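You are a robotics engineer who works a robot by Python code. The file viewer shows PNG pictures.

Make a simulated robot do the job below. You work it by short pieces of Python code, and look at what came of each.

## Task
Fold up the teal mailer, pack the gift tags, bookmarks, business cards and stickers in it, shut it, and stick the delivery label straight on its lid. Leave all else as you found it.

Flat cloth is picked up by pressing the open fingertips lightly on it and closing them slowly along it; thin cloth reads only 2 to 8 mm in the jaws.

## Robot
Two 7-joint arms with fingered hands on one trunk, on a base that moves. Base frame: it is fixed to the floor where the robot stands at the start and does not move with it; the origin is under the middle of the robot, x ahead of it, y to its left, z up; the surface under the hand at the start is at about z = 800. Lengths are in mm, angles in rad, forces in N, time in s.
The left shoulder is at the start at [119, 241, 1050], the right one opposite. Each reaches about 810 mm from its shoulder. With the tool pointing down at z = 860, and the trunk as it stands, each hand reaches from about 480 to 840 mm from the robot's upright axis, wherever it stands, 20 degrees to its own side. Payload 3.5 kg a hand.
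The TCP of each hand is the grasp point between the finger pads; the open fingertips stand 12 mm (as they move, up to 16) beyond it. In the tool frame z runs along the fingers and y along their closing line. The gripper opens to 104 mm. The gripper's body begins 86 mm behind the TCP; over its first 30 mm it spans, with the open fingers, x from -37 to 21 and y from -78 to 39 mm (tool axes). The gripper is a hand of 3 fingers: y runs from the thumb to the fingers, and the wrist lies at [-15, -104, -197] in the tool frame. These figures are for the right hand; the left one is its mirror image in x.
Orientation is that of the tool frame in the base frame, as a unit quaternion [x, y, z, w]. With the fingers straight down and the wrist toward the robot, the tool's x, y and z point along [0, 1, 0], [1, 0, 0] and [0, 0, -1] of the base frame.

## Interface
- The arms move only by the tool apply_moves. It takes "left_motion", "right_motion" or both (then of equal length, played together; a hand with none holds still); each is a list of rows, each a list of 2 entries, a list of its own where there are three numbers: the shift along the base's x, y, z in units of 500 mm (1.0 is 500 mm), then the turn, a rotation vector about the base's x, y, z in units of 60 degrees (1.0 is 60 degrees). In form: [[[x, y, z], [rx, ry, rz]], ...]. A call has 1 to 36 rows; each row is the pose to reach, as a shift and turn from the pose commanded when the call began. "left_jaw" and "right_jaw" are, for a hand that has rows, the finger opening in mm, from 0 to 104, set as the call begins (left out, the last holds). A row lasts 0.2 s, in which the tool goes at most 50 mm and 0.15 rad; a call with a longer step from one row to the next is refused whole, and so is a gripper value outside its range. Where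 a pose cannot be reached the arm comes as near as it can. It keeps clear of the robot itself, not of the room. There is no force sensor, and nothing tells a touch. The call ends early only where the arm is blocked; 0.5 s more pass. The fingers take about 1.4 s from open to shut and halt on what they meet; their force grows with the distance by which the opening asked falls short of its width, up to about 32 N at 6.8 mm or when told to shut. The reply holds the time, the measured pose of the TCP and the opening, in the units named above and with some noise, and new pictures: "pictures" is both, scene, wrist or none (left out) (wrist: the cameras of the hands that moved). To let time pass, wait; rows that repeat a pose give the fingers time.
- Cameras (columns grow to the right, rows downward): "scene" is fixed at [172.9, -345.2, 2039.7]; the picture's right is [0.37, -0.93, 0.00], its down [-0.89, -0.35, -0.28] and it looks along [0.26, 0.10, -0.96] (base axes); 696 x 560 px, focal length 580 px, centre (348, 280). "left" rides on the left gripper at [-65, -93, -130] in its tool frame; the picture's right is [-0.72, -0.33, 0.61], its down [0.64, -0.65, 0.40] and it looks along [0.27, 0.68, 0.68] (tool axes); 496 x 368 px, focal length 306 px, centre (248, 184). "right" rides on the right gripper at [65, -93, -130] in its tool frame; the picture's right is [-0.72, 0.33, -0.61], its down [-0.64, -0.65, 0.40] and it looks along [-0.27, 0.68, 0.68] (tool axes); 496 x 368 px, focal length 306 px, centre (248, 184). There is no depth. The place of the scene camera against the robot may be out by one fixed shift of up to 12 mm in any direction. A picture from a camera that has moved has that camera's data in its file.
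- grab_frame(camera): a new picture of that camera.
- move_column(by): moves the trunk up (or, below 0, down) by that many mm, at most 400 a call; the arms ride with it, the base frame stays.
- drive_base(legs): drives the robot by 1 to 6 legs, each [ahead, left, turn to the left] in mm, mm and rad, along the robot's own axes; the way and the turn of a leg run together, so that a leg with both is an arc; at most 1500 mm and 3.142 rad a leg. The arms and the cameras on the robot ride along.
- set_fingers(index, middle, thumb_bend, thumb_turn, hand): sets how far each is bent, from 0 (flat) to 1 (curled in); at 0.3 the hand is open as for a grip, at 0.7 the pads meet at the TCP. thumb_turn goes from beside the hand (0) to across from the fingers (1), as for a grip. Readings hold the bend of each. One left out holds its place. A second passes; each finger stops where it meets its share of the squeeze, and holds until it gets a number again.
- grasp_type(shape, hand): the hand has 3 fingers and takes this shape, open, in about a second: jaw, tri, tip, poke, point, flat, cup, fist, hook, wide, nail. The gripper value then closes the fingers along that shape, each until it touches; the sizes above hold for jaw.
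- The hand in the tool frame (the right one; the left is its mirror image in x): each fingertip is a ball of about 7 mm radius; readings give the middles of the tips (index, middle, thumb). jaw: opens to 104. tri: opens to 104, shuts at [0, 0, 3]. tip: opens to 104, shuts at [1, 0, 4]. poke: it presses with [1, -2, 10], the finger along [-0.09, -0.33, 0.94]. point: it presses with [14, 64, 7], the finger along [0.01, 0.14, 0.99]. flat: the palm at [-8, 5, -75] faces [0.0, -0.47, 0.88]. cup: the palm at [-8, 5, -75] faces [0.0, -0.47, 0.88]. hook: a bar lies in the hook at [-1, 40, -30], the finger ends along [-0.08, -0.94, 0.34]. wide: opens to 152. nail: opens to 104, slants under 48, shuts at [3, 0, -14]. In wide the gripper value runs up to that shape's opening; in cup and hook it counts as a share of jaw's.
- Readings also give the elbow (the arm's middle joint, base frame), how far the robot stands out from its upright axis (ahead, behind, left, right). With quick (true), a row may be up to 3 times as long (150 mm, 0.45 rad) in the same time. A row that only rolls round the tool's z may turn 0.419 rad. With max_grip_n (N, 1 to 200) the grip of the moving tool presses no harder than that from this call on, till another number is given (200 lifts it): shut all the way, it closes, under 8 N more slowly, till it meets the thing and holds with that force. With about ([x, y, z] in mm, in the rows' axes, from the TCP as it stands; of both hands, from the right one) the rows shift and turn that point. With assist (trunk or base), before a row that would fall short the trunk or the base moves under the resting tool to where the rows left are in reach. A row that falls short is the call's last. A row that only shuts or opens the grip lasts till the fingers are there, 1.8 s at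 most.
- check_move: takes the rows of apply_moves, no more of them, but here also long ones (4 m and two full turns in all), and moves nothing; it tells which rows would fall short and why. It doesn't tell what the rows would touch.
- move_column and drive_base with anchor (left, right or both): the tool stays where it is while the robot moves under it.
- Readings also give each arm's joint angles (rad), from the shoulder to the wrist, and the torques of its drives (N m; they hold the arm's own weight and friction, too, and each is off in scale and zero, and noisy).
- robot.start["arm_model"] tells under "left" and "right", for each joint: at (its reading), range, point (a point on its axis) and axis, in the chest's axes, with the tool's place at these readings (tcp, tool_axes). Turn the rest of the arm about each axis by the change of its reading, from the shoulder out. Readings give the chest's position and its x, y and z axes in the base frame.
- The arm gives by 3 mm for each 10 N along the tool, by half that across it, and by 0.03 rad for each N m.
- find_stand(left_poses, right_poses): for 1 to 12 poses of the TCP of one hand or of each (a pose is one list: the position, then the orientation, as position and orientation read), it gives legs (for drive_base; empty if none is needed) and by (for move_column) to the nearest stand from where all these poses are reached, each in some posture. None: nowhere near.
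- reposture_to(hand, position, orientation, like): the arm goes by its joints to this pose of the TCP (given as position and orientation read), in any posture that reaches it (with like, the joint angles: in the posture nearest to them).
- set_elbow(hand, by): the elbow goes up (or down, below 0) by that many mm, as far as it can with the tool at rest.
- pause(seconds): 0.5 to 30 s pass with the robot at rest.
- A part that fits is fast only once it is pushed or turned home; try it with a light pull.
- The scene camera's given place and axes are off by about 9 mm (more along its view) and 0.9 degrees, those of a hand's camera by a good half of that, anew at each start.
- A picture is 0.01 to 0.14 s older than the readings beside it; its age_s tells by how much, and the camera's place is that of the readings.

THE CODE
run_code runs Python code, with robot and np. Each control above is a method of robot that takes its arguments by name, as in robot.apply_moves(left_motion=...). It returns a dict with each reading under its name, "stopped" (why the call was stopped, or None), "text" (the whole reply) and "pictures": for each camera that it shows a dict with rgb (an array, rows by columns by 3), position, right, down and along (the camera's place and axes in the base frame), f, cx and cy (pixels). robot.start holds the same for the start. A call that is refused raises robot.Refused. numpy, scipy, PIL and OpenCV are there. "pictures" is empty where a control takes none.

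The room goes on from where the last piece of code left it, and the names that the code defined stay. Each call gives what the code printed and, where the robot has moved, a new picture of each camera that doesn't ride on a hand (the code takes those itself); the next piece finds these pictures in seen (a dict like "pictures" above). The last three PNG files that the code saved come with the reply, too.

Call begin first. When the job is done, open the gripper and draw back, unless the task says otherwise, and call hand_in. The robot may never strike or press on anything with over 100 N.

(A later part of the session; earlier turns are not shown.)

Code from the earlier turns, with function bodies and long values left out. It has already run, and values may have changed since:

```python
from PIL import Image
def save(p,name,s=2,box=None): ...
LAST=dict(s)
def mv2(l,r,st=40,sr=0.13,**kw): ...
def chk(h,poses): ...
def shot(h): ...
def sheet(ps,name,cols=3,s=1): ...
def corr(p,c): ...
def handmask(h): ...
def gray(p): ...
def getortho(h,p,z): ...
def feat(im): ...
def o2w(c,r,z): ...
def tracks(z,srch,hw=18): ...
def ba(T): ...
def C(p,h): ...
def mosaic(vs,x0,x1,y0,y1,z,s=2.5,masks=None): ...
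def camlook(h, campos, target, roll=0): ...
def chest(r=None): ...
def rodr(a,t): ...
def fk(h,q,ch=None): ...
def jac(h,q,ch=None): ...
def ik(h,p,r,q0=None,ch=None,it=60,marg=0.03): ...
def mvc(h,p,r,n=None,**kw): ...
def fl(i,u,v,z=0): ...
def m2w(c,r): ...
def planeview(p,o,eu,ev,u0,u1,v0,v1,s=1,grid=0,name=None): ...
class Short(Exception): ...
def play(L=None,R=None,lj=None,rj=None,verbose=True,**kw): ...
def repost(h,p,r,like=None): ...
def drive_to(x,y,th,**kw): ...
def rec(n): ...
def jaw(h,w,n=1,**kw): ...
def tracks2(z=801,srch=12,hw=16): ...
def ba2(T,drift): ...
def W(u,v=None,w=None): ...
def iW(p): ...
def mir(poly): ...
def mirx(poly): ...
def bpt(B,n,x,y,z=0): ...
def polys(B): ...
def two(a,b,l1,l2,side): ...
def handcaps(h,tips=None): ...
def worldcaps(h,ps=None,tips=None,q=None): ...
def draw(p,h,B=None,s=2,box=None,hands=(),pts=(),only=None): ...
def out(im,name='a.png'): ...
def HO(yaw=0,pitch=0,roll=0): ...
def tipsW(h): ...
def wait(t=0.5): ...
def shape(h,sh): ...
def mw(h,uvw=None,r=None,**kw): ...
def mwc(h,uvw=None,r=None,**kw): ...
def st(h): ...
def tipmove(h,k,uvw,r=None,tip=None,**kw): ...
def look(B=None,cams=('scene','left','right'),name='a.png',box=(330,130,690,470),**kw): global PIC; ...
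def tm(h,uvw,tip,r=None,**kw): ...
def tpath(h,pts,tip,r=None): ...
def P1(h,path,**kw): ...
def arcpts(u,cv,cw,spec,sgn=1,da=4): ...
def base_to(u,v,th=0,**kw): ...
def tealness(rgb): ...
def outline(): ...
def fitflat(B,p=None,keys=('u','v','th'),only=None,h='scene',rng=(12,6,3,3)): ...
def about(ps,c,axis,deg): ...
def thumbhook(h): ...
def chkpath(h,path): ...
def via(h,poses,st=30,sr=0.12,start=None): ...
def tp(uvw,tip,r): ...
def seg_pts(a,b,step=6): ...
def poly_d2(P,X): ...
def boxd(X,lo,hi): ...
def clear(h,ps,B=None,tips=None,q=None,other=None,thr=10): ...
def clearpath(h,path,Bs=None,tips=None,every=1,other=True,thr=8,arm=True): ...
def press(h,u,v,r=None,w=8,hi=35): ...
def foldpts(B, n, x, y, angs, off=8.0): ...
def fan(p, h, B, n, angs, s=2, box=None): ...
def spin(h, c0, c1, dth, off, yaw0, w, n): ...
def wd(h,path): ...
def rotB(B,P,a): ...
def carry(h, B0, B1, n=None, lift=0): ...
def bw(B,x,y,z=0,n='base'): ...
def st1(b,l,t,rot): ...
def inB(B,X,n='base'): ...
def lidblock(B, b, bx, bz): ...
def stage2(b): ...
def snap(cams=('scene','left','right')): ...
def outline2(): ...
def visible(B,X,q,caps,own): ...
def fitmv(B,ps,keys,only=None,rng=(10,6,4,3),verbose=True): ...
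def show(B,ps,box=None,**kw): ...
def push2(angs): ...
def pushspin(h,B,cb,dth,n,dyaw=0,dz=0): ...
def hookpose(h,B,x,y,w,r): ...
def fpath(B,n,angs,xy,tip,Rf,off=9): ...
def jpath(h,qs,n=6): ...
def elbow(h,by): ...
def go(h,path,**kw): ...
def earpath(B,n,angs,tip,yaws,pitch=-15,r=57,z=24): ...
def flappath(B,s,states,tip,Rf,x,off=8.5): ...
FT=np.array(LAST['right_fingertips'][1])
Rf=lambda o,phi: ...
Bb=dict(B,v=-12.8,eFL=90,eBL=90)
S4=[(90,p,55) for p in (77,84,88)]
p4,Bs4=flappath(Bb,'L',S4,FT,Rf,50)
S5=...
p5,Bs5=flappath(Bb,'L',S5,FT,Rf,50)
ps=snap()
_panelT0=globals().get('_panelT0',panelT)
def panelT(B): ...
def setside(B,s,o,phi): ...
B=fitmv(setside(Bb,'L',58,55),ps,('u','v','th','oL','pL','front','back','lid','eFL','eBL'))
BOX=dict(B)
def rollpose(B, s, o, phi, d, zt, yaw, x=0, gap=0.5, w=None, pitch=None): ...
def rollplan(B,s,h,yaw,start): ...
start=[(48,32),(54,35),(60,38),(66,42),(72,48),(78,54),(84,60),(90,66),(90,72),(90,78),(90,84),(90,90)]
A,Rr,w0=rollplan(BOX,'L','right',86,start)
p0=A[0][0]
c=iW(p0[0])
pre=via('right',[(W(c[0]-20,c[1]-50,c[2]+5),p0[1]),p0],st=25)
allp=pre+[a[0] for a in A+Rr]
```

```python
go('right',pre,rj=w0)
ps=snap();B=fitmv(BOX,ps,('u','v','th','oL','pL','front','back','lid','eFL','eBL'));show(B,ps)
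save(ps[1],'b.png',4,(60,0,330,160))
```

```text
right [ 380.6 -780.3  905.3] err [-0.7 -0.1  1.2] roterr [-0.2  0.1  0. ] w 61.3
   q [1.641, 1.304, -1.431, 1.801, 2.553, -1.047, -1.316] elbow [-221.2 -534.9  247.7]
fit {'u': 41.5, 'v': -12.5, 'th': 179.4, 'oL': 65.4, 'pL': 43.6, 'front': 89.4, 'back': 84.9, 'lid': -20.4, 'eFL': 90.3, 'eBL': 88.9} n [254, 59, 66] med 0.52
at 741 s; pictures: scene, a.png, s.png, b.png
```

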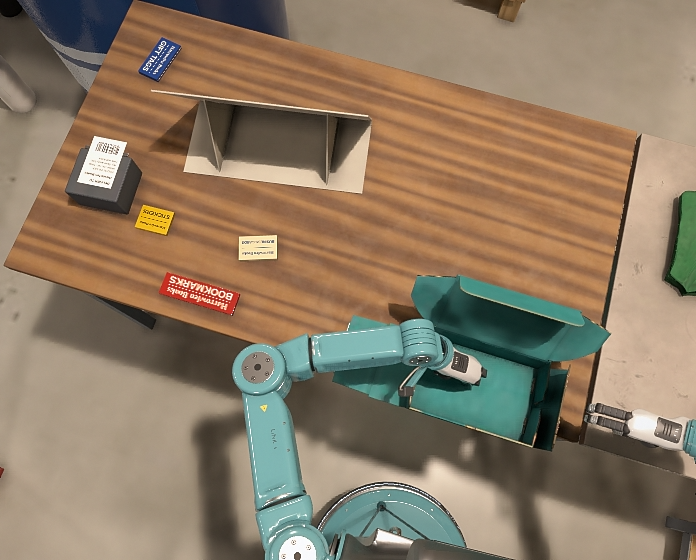

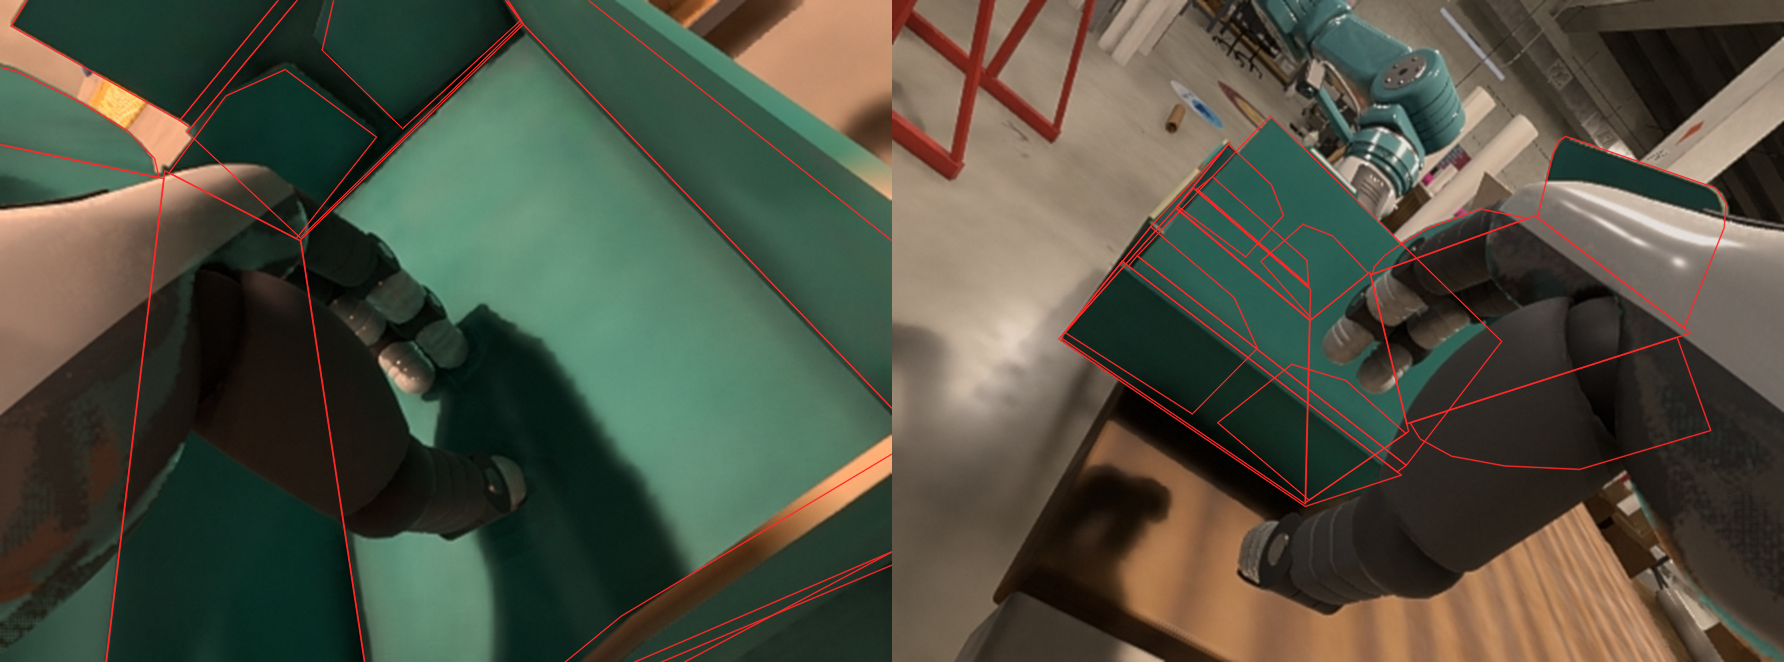

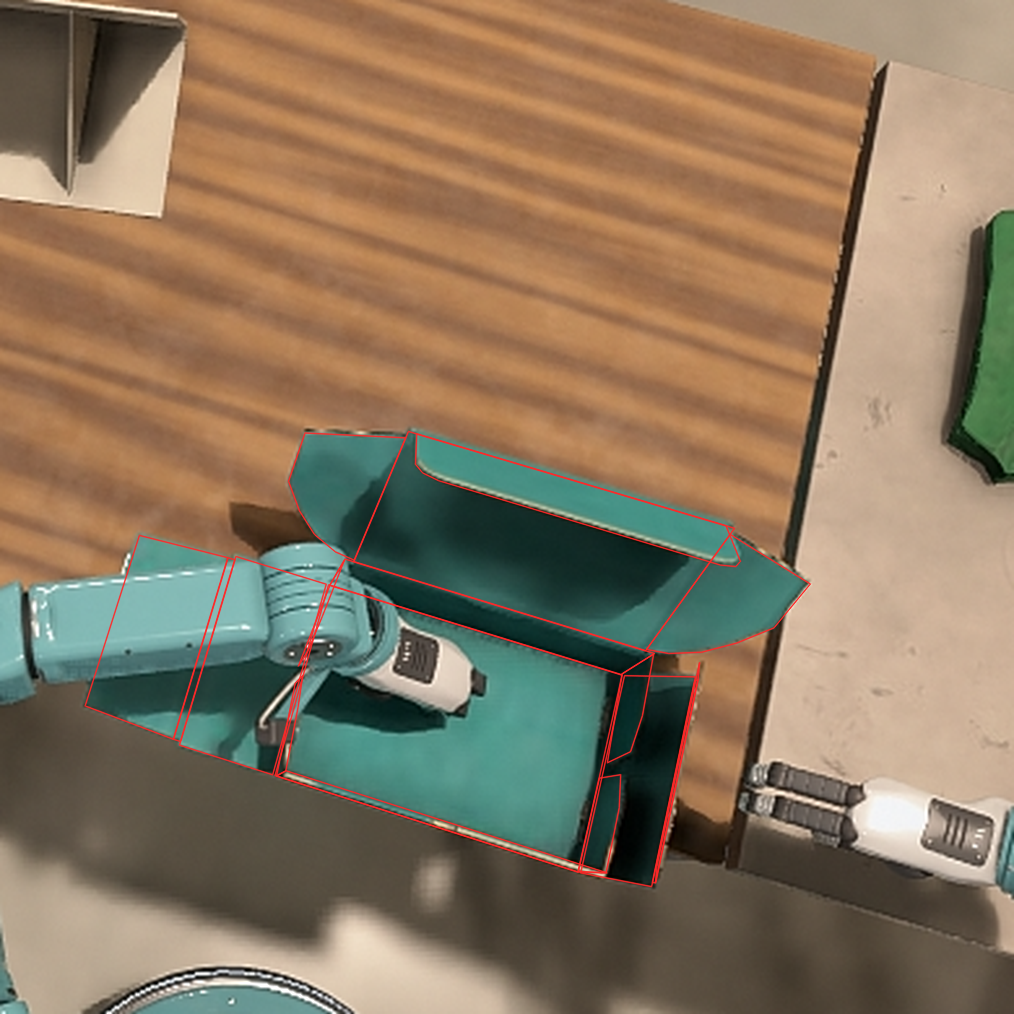

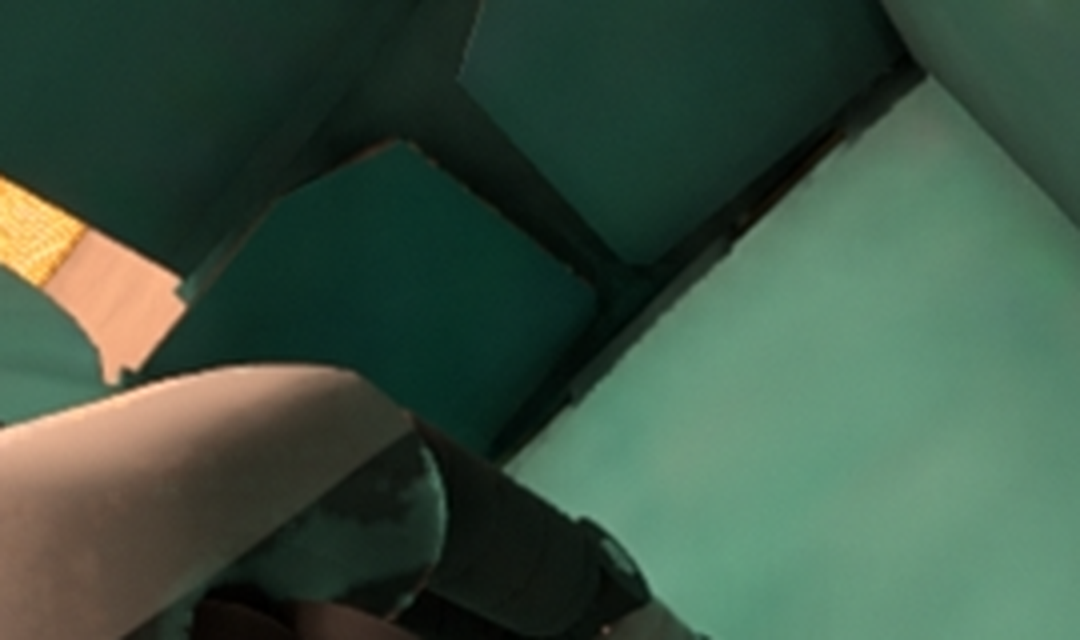

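```python
BOX=dict(B)
A,Rr,w0=rollplan(BOX,'L','right',86,start)
go('right',[a[0] for a in A[1:]]);st('right')
def rollstep(h,a):
    P1(h,[a[0]],verbose=False)
    if LAST[h+'_grip_width']-a[1]>3.2: jaw(h,a[1])
for a in Rr[:3]: rollstep('right',a)
st('right')
ps=snap();B=fitmv(Rr[2][3],ps,('u','v','th','oL','pL','front','back','lid'));show(B,ps)
```

```text
right [ 367.4 -647.1  879. ] err [-1.4  2.2  0.5] roterr [-0.1  0.  -0.2] w 61.6
   q [1.653, 1.042, -1.529, 1.953, 2.33, -0.675, -1.047] elbow [-152.9 -496.3  230.5]
right W [  36.8 -112.1   79. ] err [-1.2  2.3  0.5] tips [[33.4, -75.1, 92.4], [50.6, -77.8, 92.0], [33.9, -146.5, 58.6]] w 61.6
right W [  38.9 -114.1   60.8] err [ 0.9  0.  -0.3] tips [[36.0, -80.4, 67.9], [53.0, -80.1, 69.2], [36.3, -146.4, 46.7]] w 55.2
fit {'u': 41.6, 'v': -13.5, 'th': 179.4, 'oL': 94.7, 'pL': 106.1, 'front': 88.8, 'back': 84.1, 'lid': -19.1} n [210, 39, 96] med 0.59
at 746 s; pictures: scene, a.png, s.png
```

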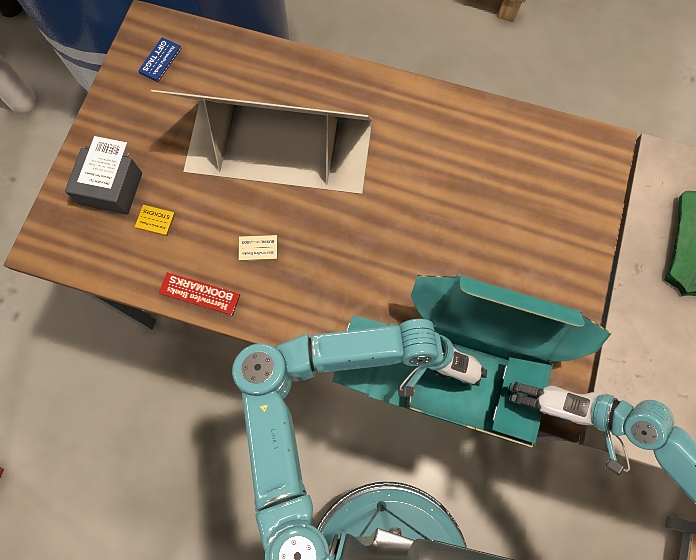

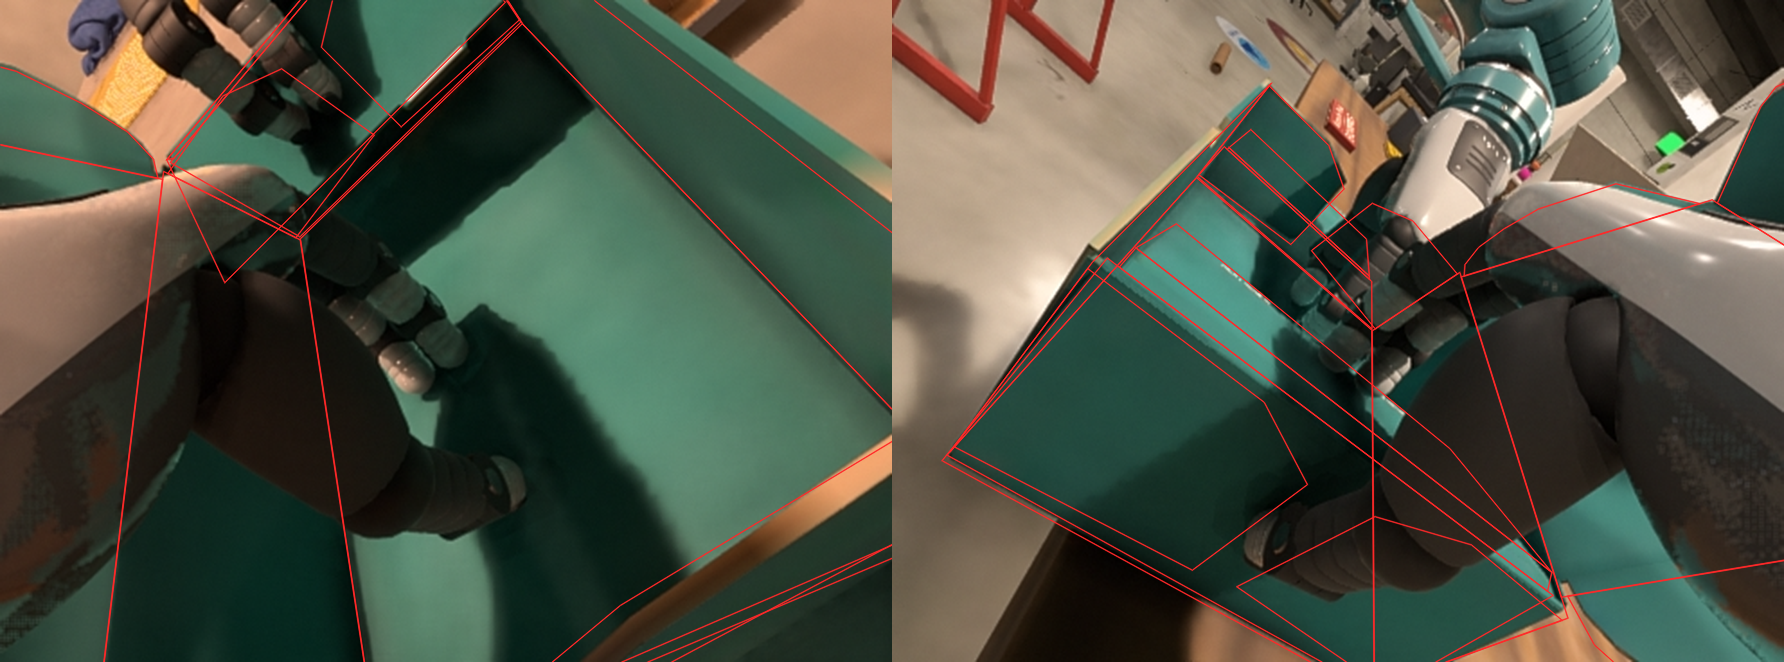

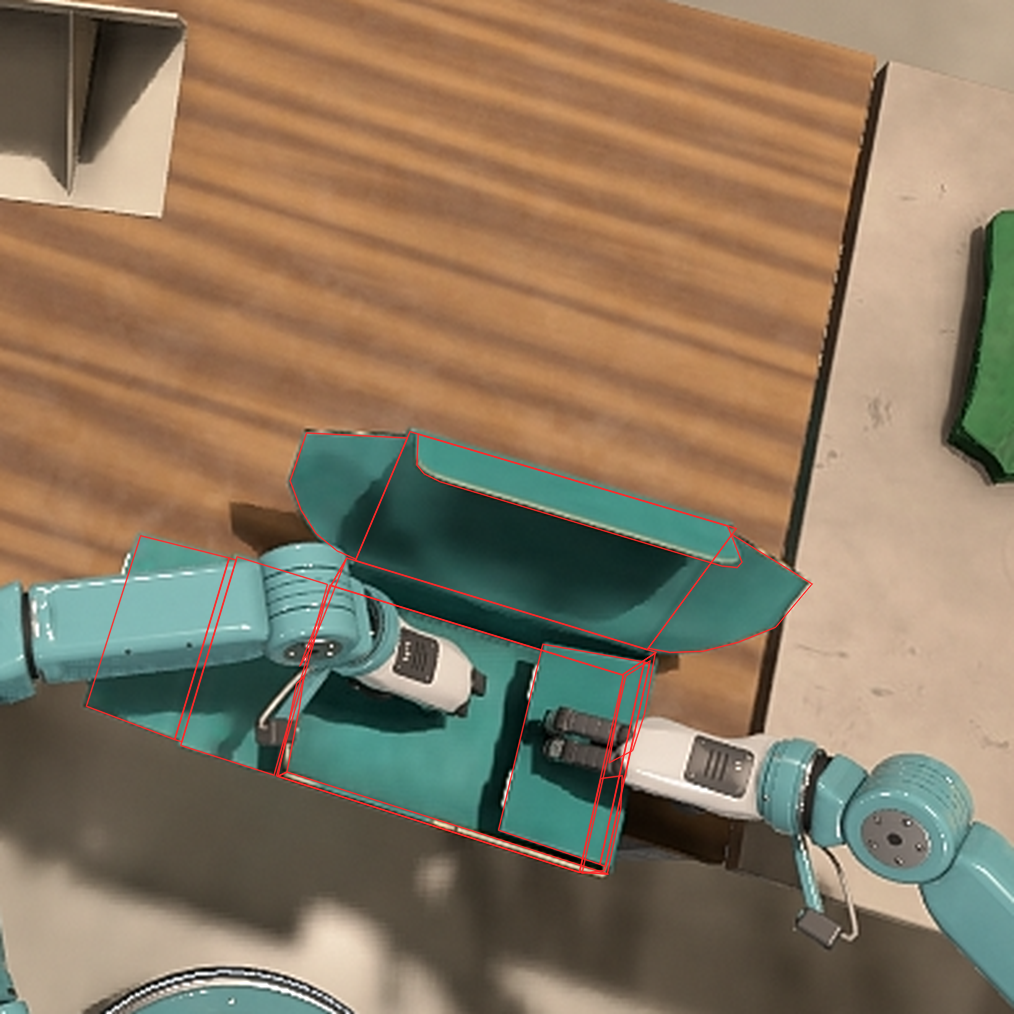

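```python
BOX=dict(BOX,v=-13.3)
A,Rr,w0=rollplan(BOX,'L','right',86,start)
for a in Rr[3:9]: rollstep('right',a)
st('right')
ps=snap();B=fitmv(Rr[8][3],ps,('u','v','th','oL','pL','front','back','lid'));show(B,ps);print(Rr[8][3]['pL'])
```

```text
right W [  39.8 -126.4   35.2] err [1.1 0.  0.9] tips [[35.9, -105.6, 34.2], [53.5, -105.4, 35.3], [38.4, -143.9, 32.2]] w 30.0
fit {'u': 42.7, 'v': -13.5, 'th': 179.4, 'oL': 90.4, 'pL': 155.4, 'front': 88.7, 'back': 85.3, 'lid': -20.2} n [197, 27, 79] med 0.46
157.5
at 755 s; pictures: scene, a.png, s.png
```

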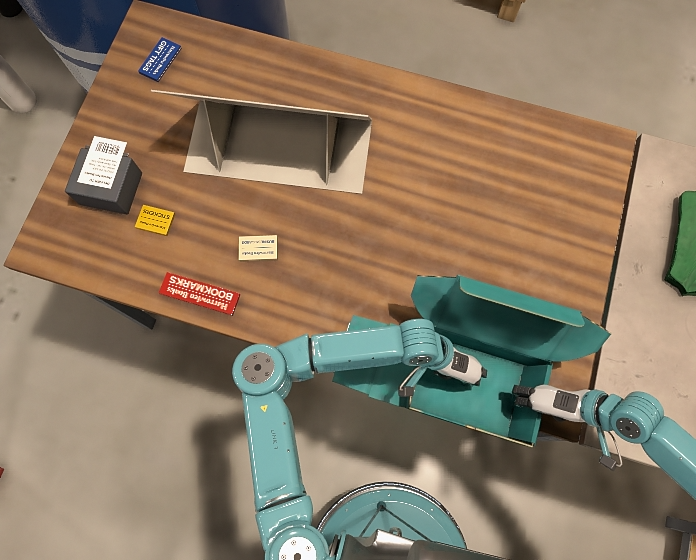

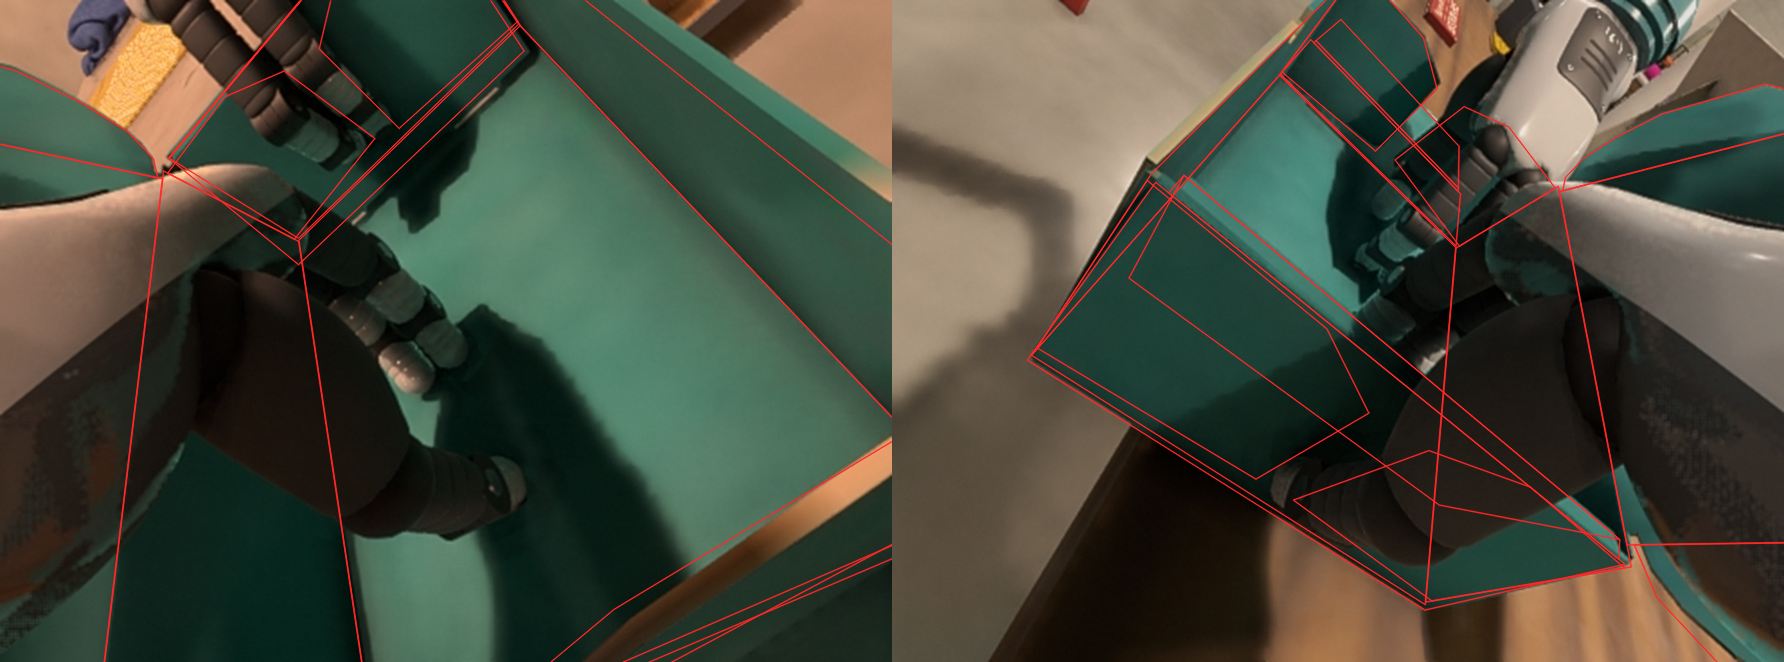

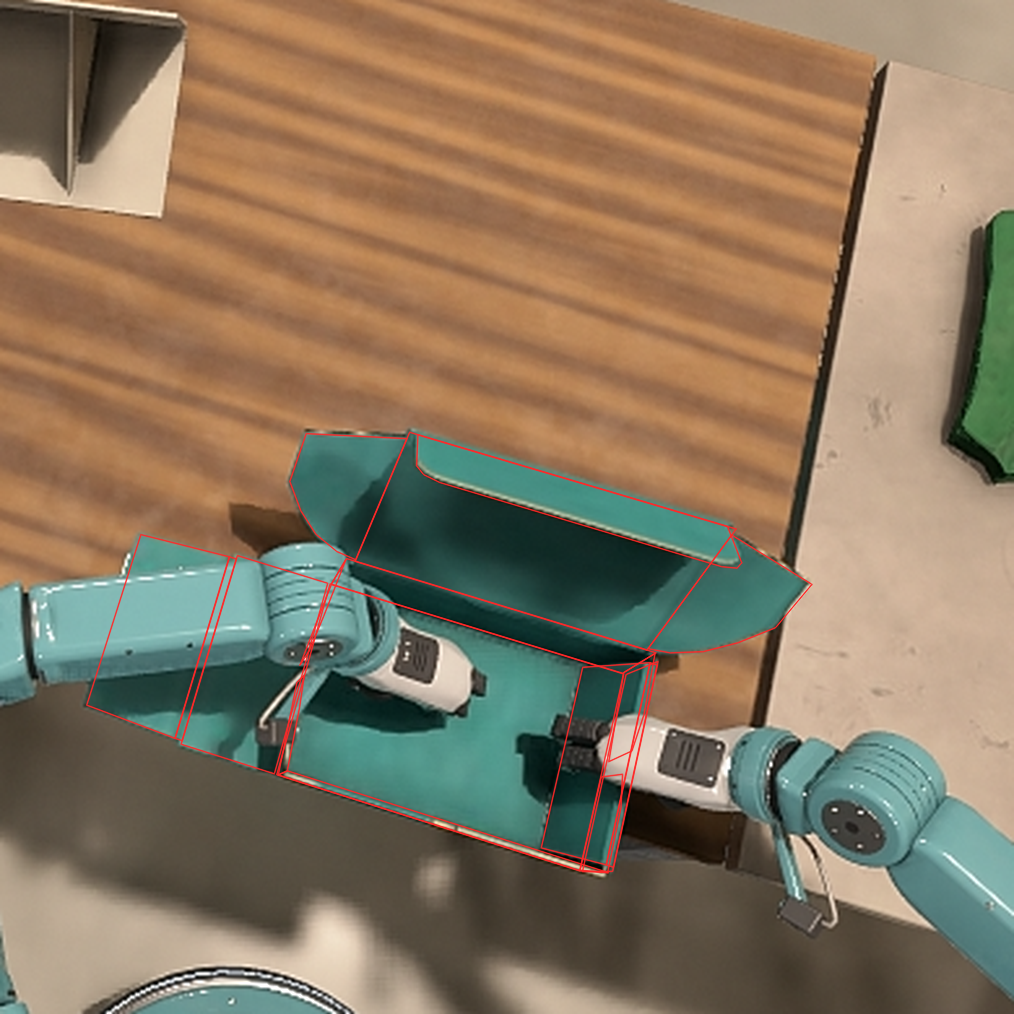

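```python
for a in Rr[9:]:
    rollstep('right',a);st('right')
ps=snap();B=fitmv(Rr[-1][3],ps,('u','v','th','oL','pL','front','back','lid'));show(B,ps)
save(ps[1],'b.png',4,(60,0,330,160))
```

```text
right W [  38.6 -128.4   31.4] err [-0.4  1.2 -0. ] tips [[34.7, -107.5, 28.8], [51.5, -107.7, 28.8], [37.2, -144.0, 27.6]] w 25.0
right W [  39.4 -128.9   32. ] err [0.2 3.9 2.5] tips [[35.0, -107.0, 28.7], [52.1, -107.9, 29.0], [38.2, -143.9, 29.4]] w 25.1
right W [  39.7 -131.1   32.7] err [0.3 5.1 4.7] tips [[35.3, -109.4, 28.9], [52.2, -108.6, 29.9], [38.9, -145.4, 30.4]] w 25.2
fit {'u': 42.3, 'v': -14.0, 'th': 179.6, 'oL': 89.7, 'pL': 159.3, 'front': 88.5, 'back': 85.7, 'lid': -20.9} n [196, 30, 69] med 0.55
at 758 s; pictures: scene, a.png, s.png, b.png
```

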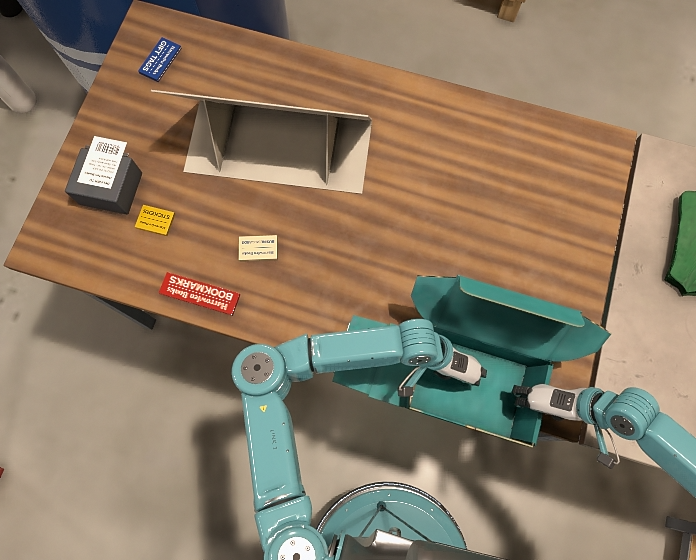

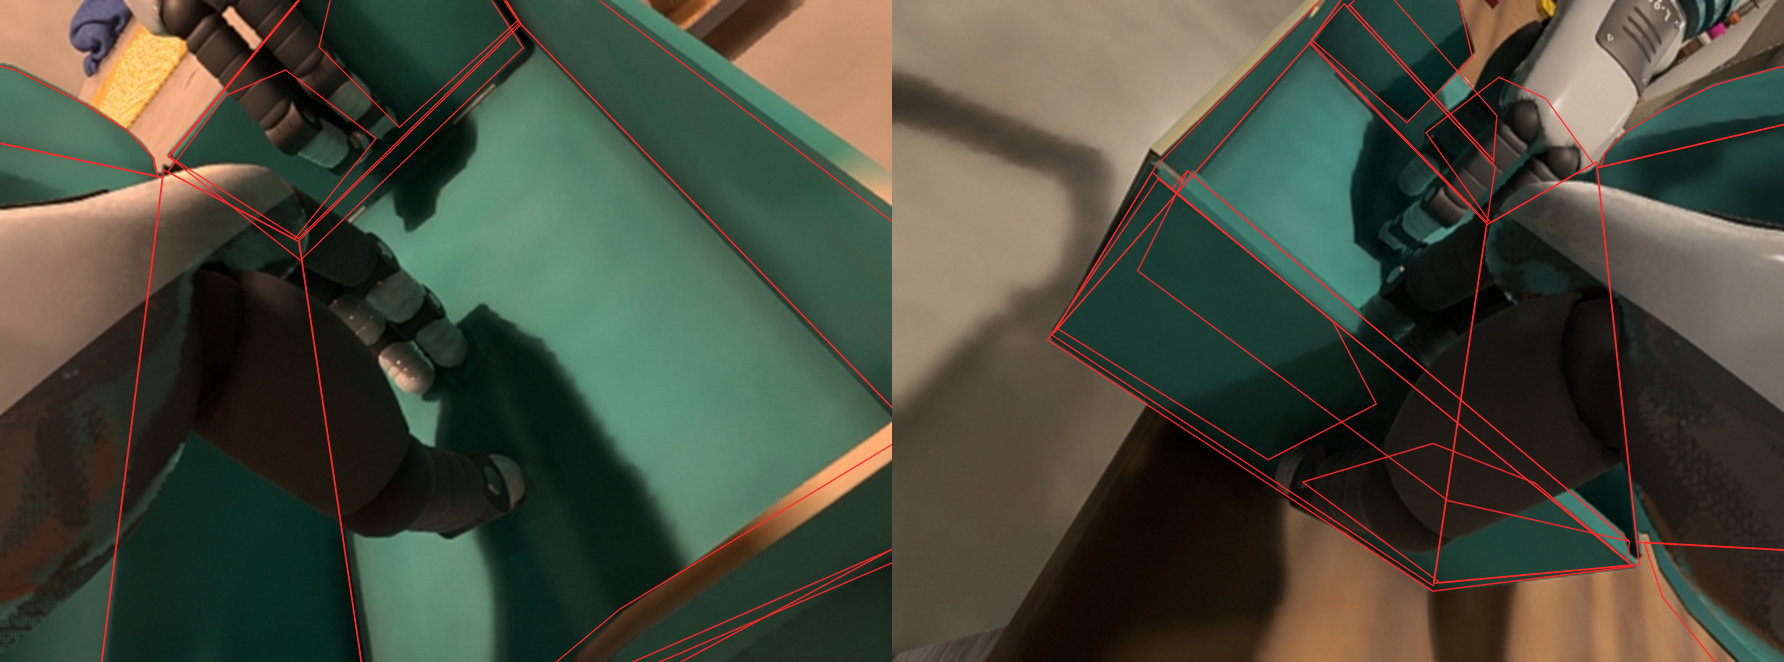

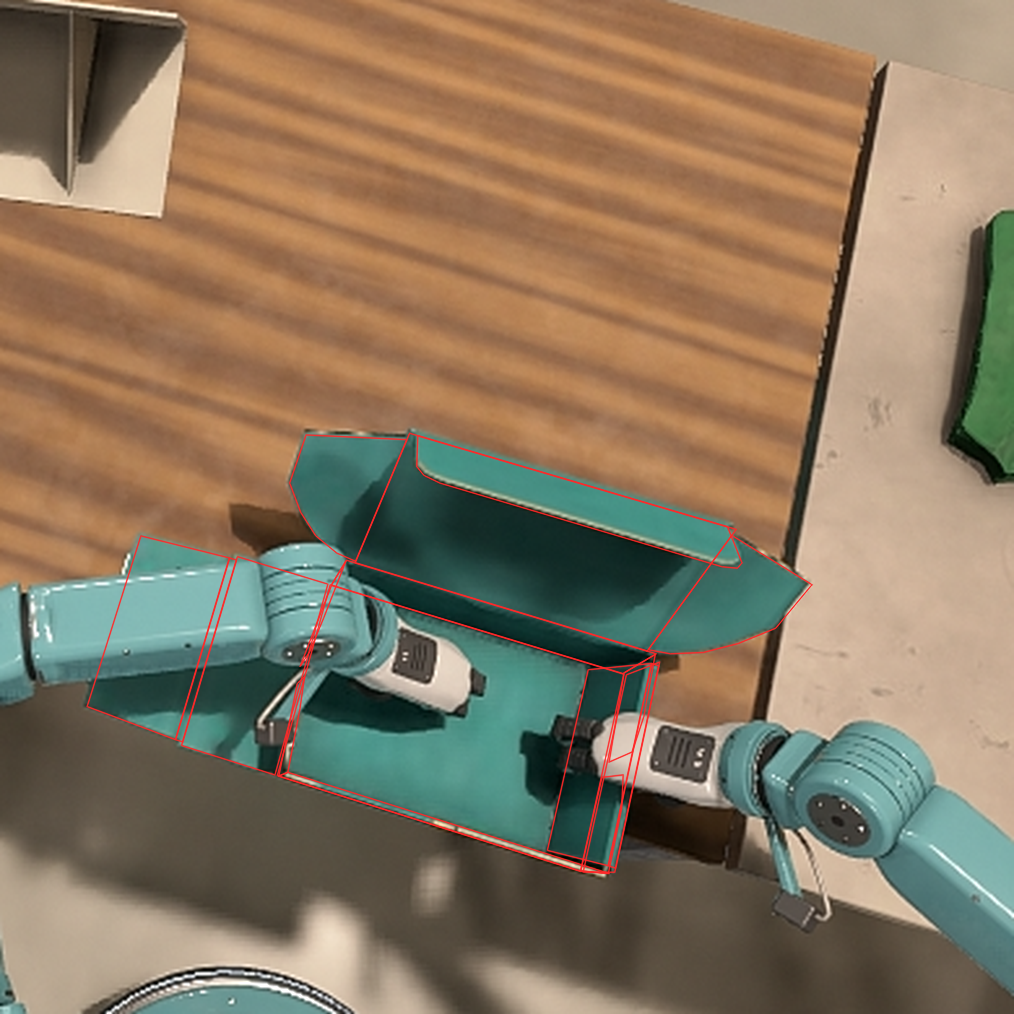

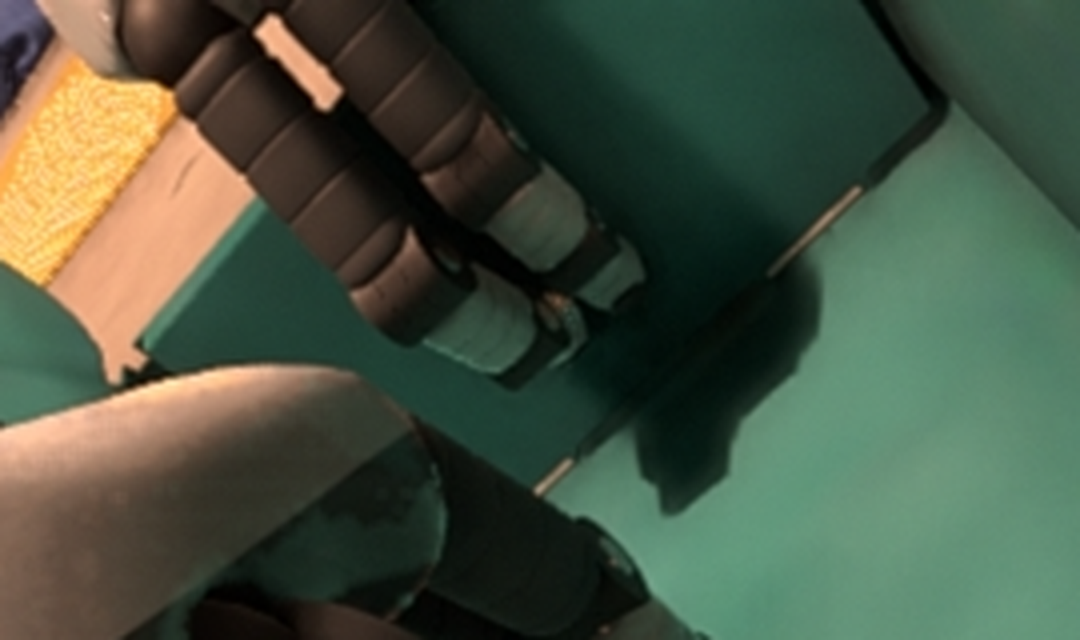

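```python
r=Rr[-1][0][1]
mw('right',[39.4,-131.5,32],r,verbose=False);st('right')
for g in (15,22):
    jaw('right',0,max_grip_n=g);st('right')
    if LAST['right_grip_width']<15: break
ps=snap();B=fitmv(setside(BOX,'L',90,np.interp(LAST['right_grip_width'],[8,25],[180,160])),ps,('u','v','th','oL','pL','front','back','lid'));show(B,ps)
save(ps[1],'b.png',4,(60,0,330,160))
```

```text
right W [  39.2 -130.8   33.3] err [-0.2  0.7  1.3] tips [[35.2, -110.5, 30.4], [51.7, -111.3, 30.3], [37.8, -146.5, 30.2]] w 24.6
right W [  39.3 -130.3   33.2] err [-0.1  1.2  1.2] tips [[35.7, -111.3, 30.5], [51.8, -110.8, 30.2], [37.8, -145.8, 31.1]] w 24.3
right W [  39.1 -130.3   33.1] err [-0.3  1.2  1.1] tips [[34.7, -111.0, 30.0], [51.2, -111.2, 29.8], [37.6, -145.8, 31.0]] w 23.7
fit {'u': 41.3, 'v': -13.0, 'th': 179.5, 'oL': 91.4, 'pL': 160.9, 'front': 89.0, 'back': 84.5, 'lid': -19.6} n [196, 27, 70] med 0.56
at 760 s; pictures: scene, a.png, s.png, b.png
```

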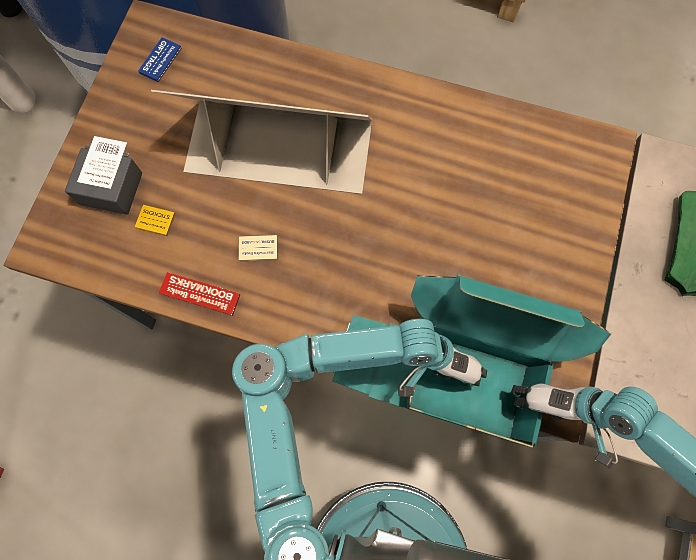

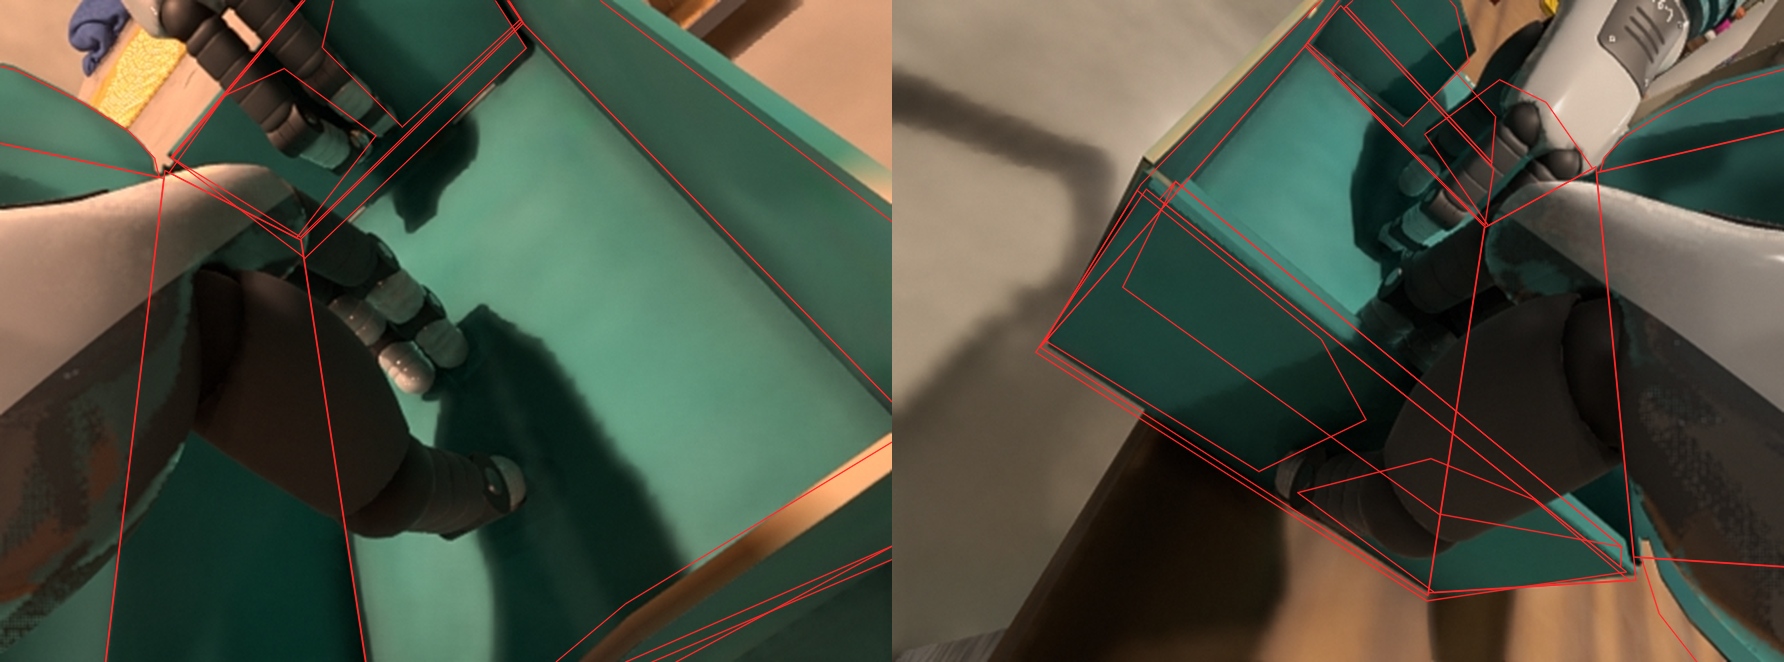

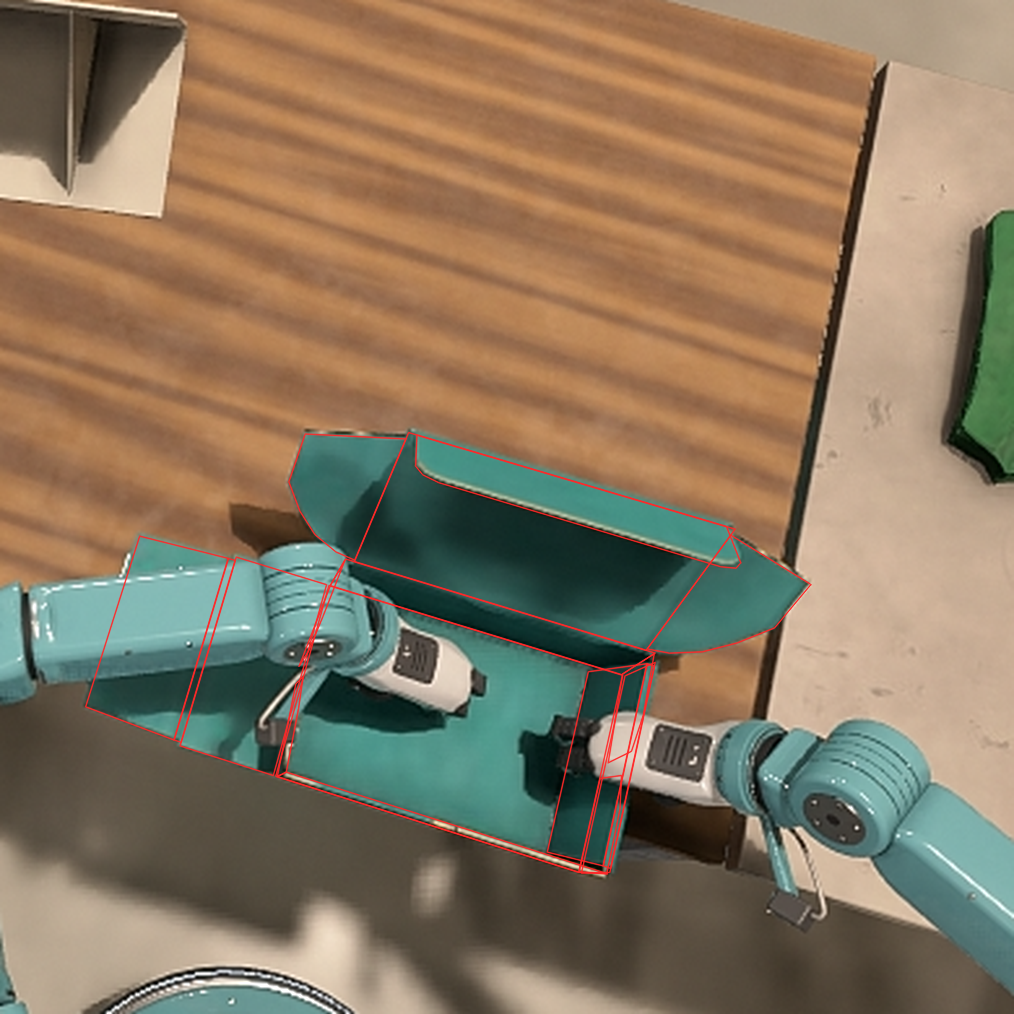

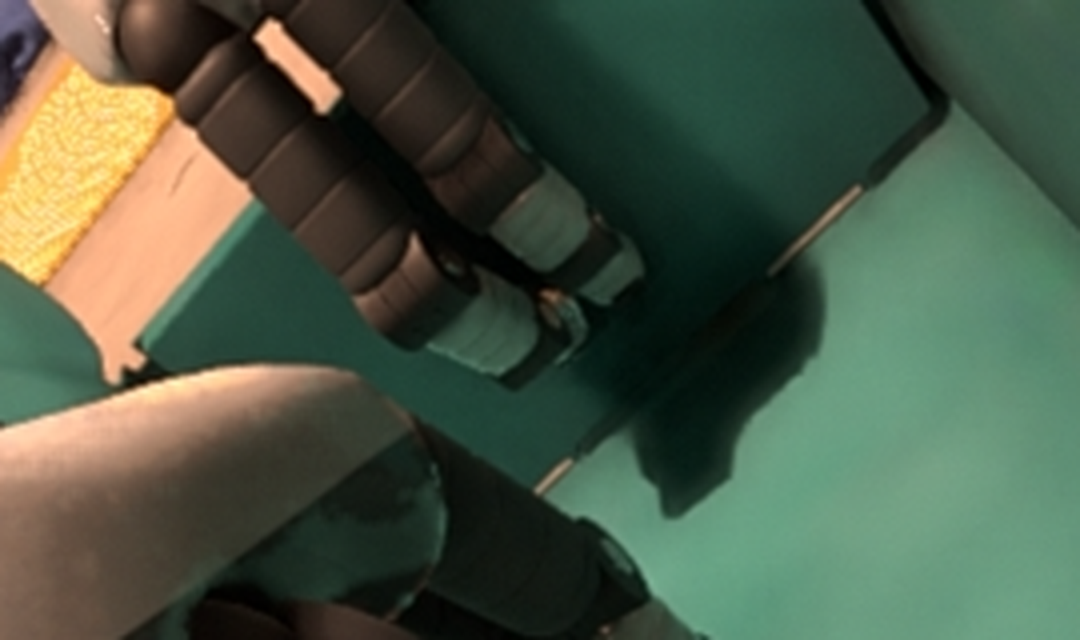

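```python
jaw('right',0,max_grip_n=8);st('right')
ps=snap()
def enh(p,box,s,g=0.55):
    im=Image.fromarray(p['rgb']).crop(box);im=im.resize((int(im.width*s),int(im.height*s)),Image.BICUBIC);a=np.array(im)/255.
    a=a/np.percentile(a,99.5);return (np.clip(a,0,1)**g*255).astype(np.uint8)
def avg(cam,n=6):
    P=[shot(cam) for _ in range(n)];p=P[-1];p=dict(p);p['rgb']=np.mean([x['rgb'] for x in P],0).round().astype(np.uint8);p['cam']=cam;return p
pr=avg('right');plf=avg('left')
out(enh(pr,(120,60,240,160),9),'a.png');out(enh(pr,(350,240,450,340),9),'b.png');out(enh(plf,(180,0,320,140),7),'c.png')
```

```text
right W [  39.2 -130.3   33.4] err [-0.2  1.2  1.4] tips [[34.8, -111.1, 30.4], [51.9, -110.9, 30.1], [37.6, -146.4, 32.0]] w 23.7
at 761 s; pictures: scene, a.png, b.png, c.png
```

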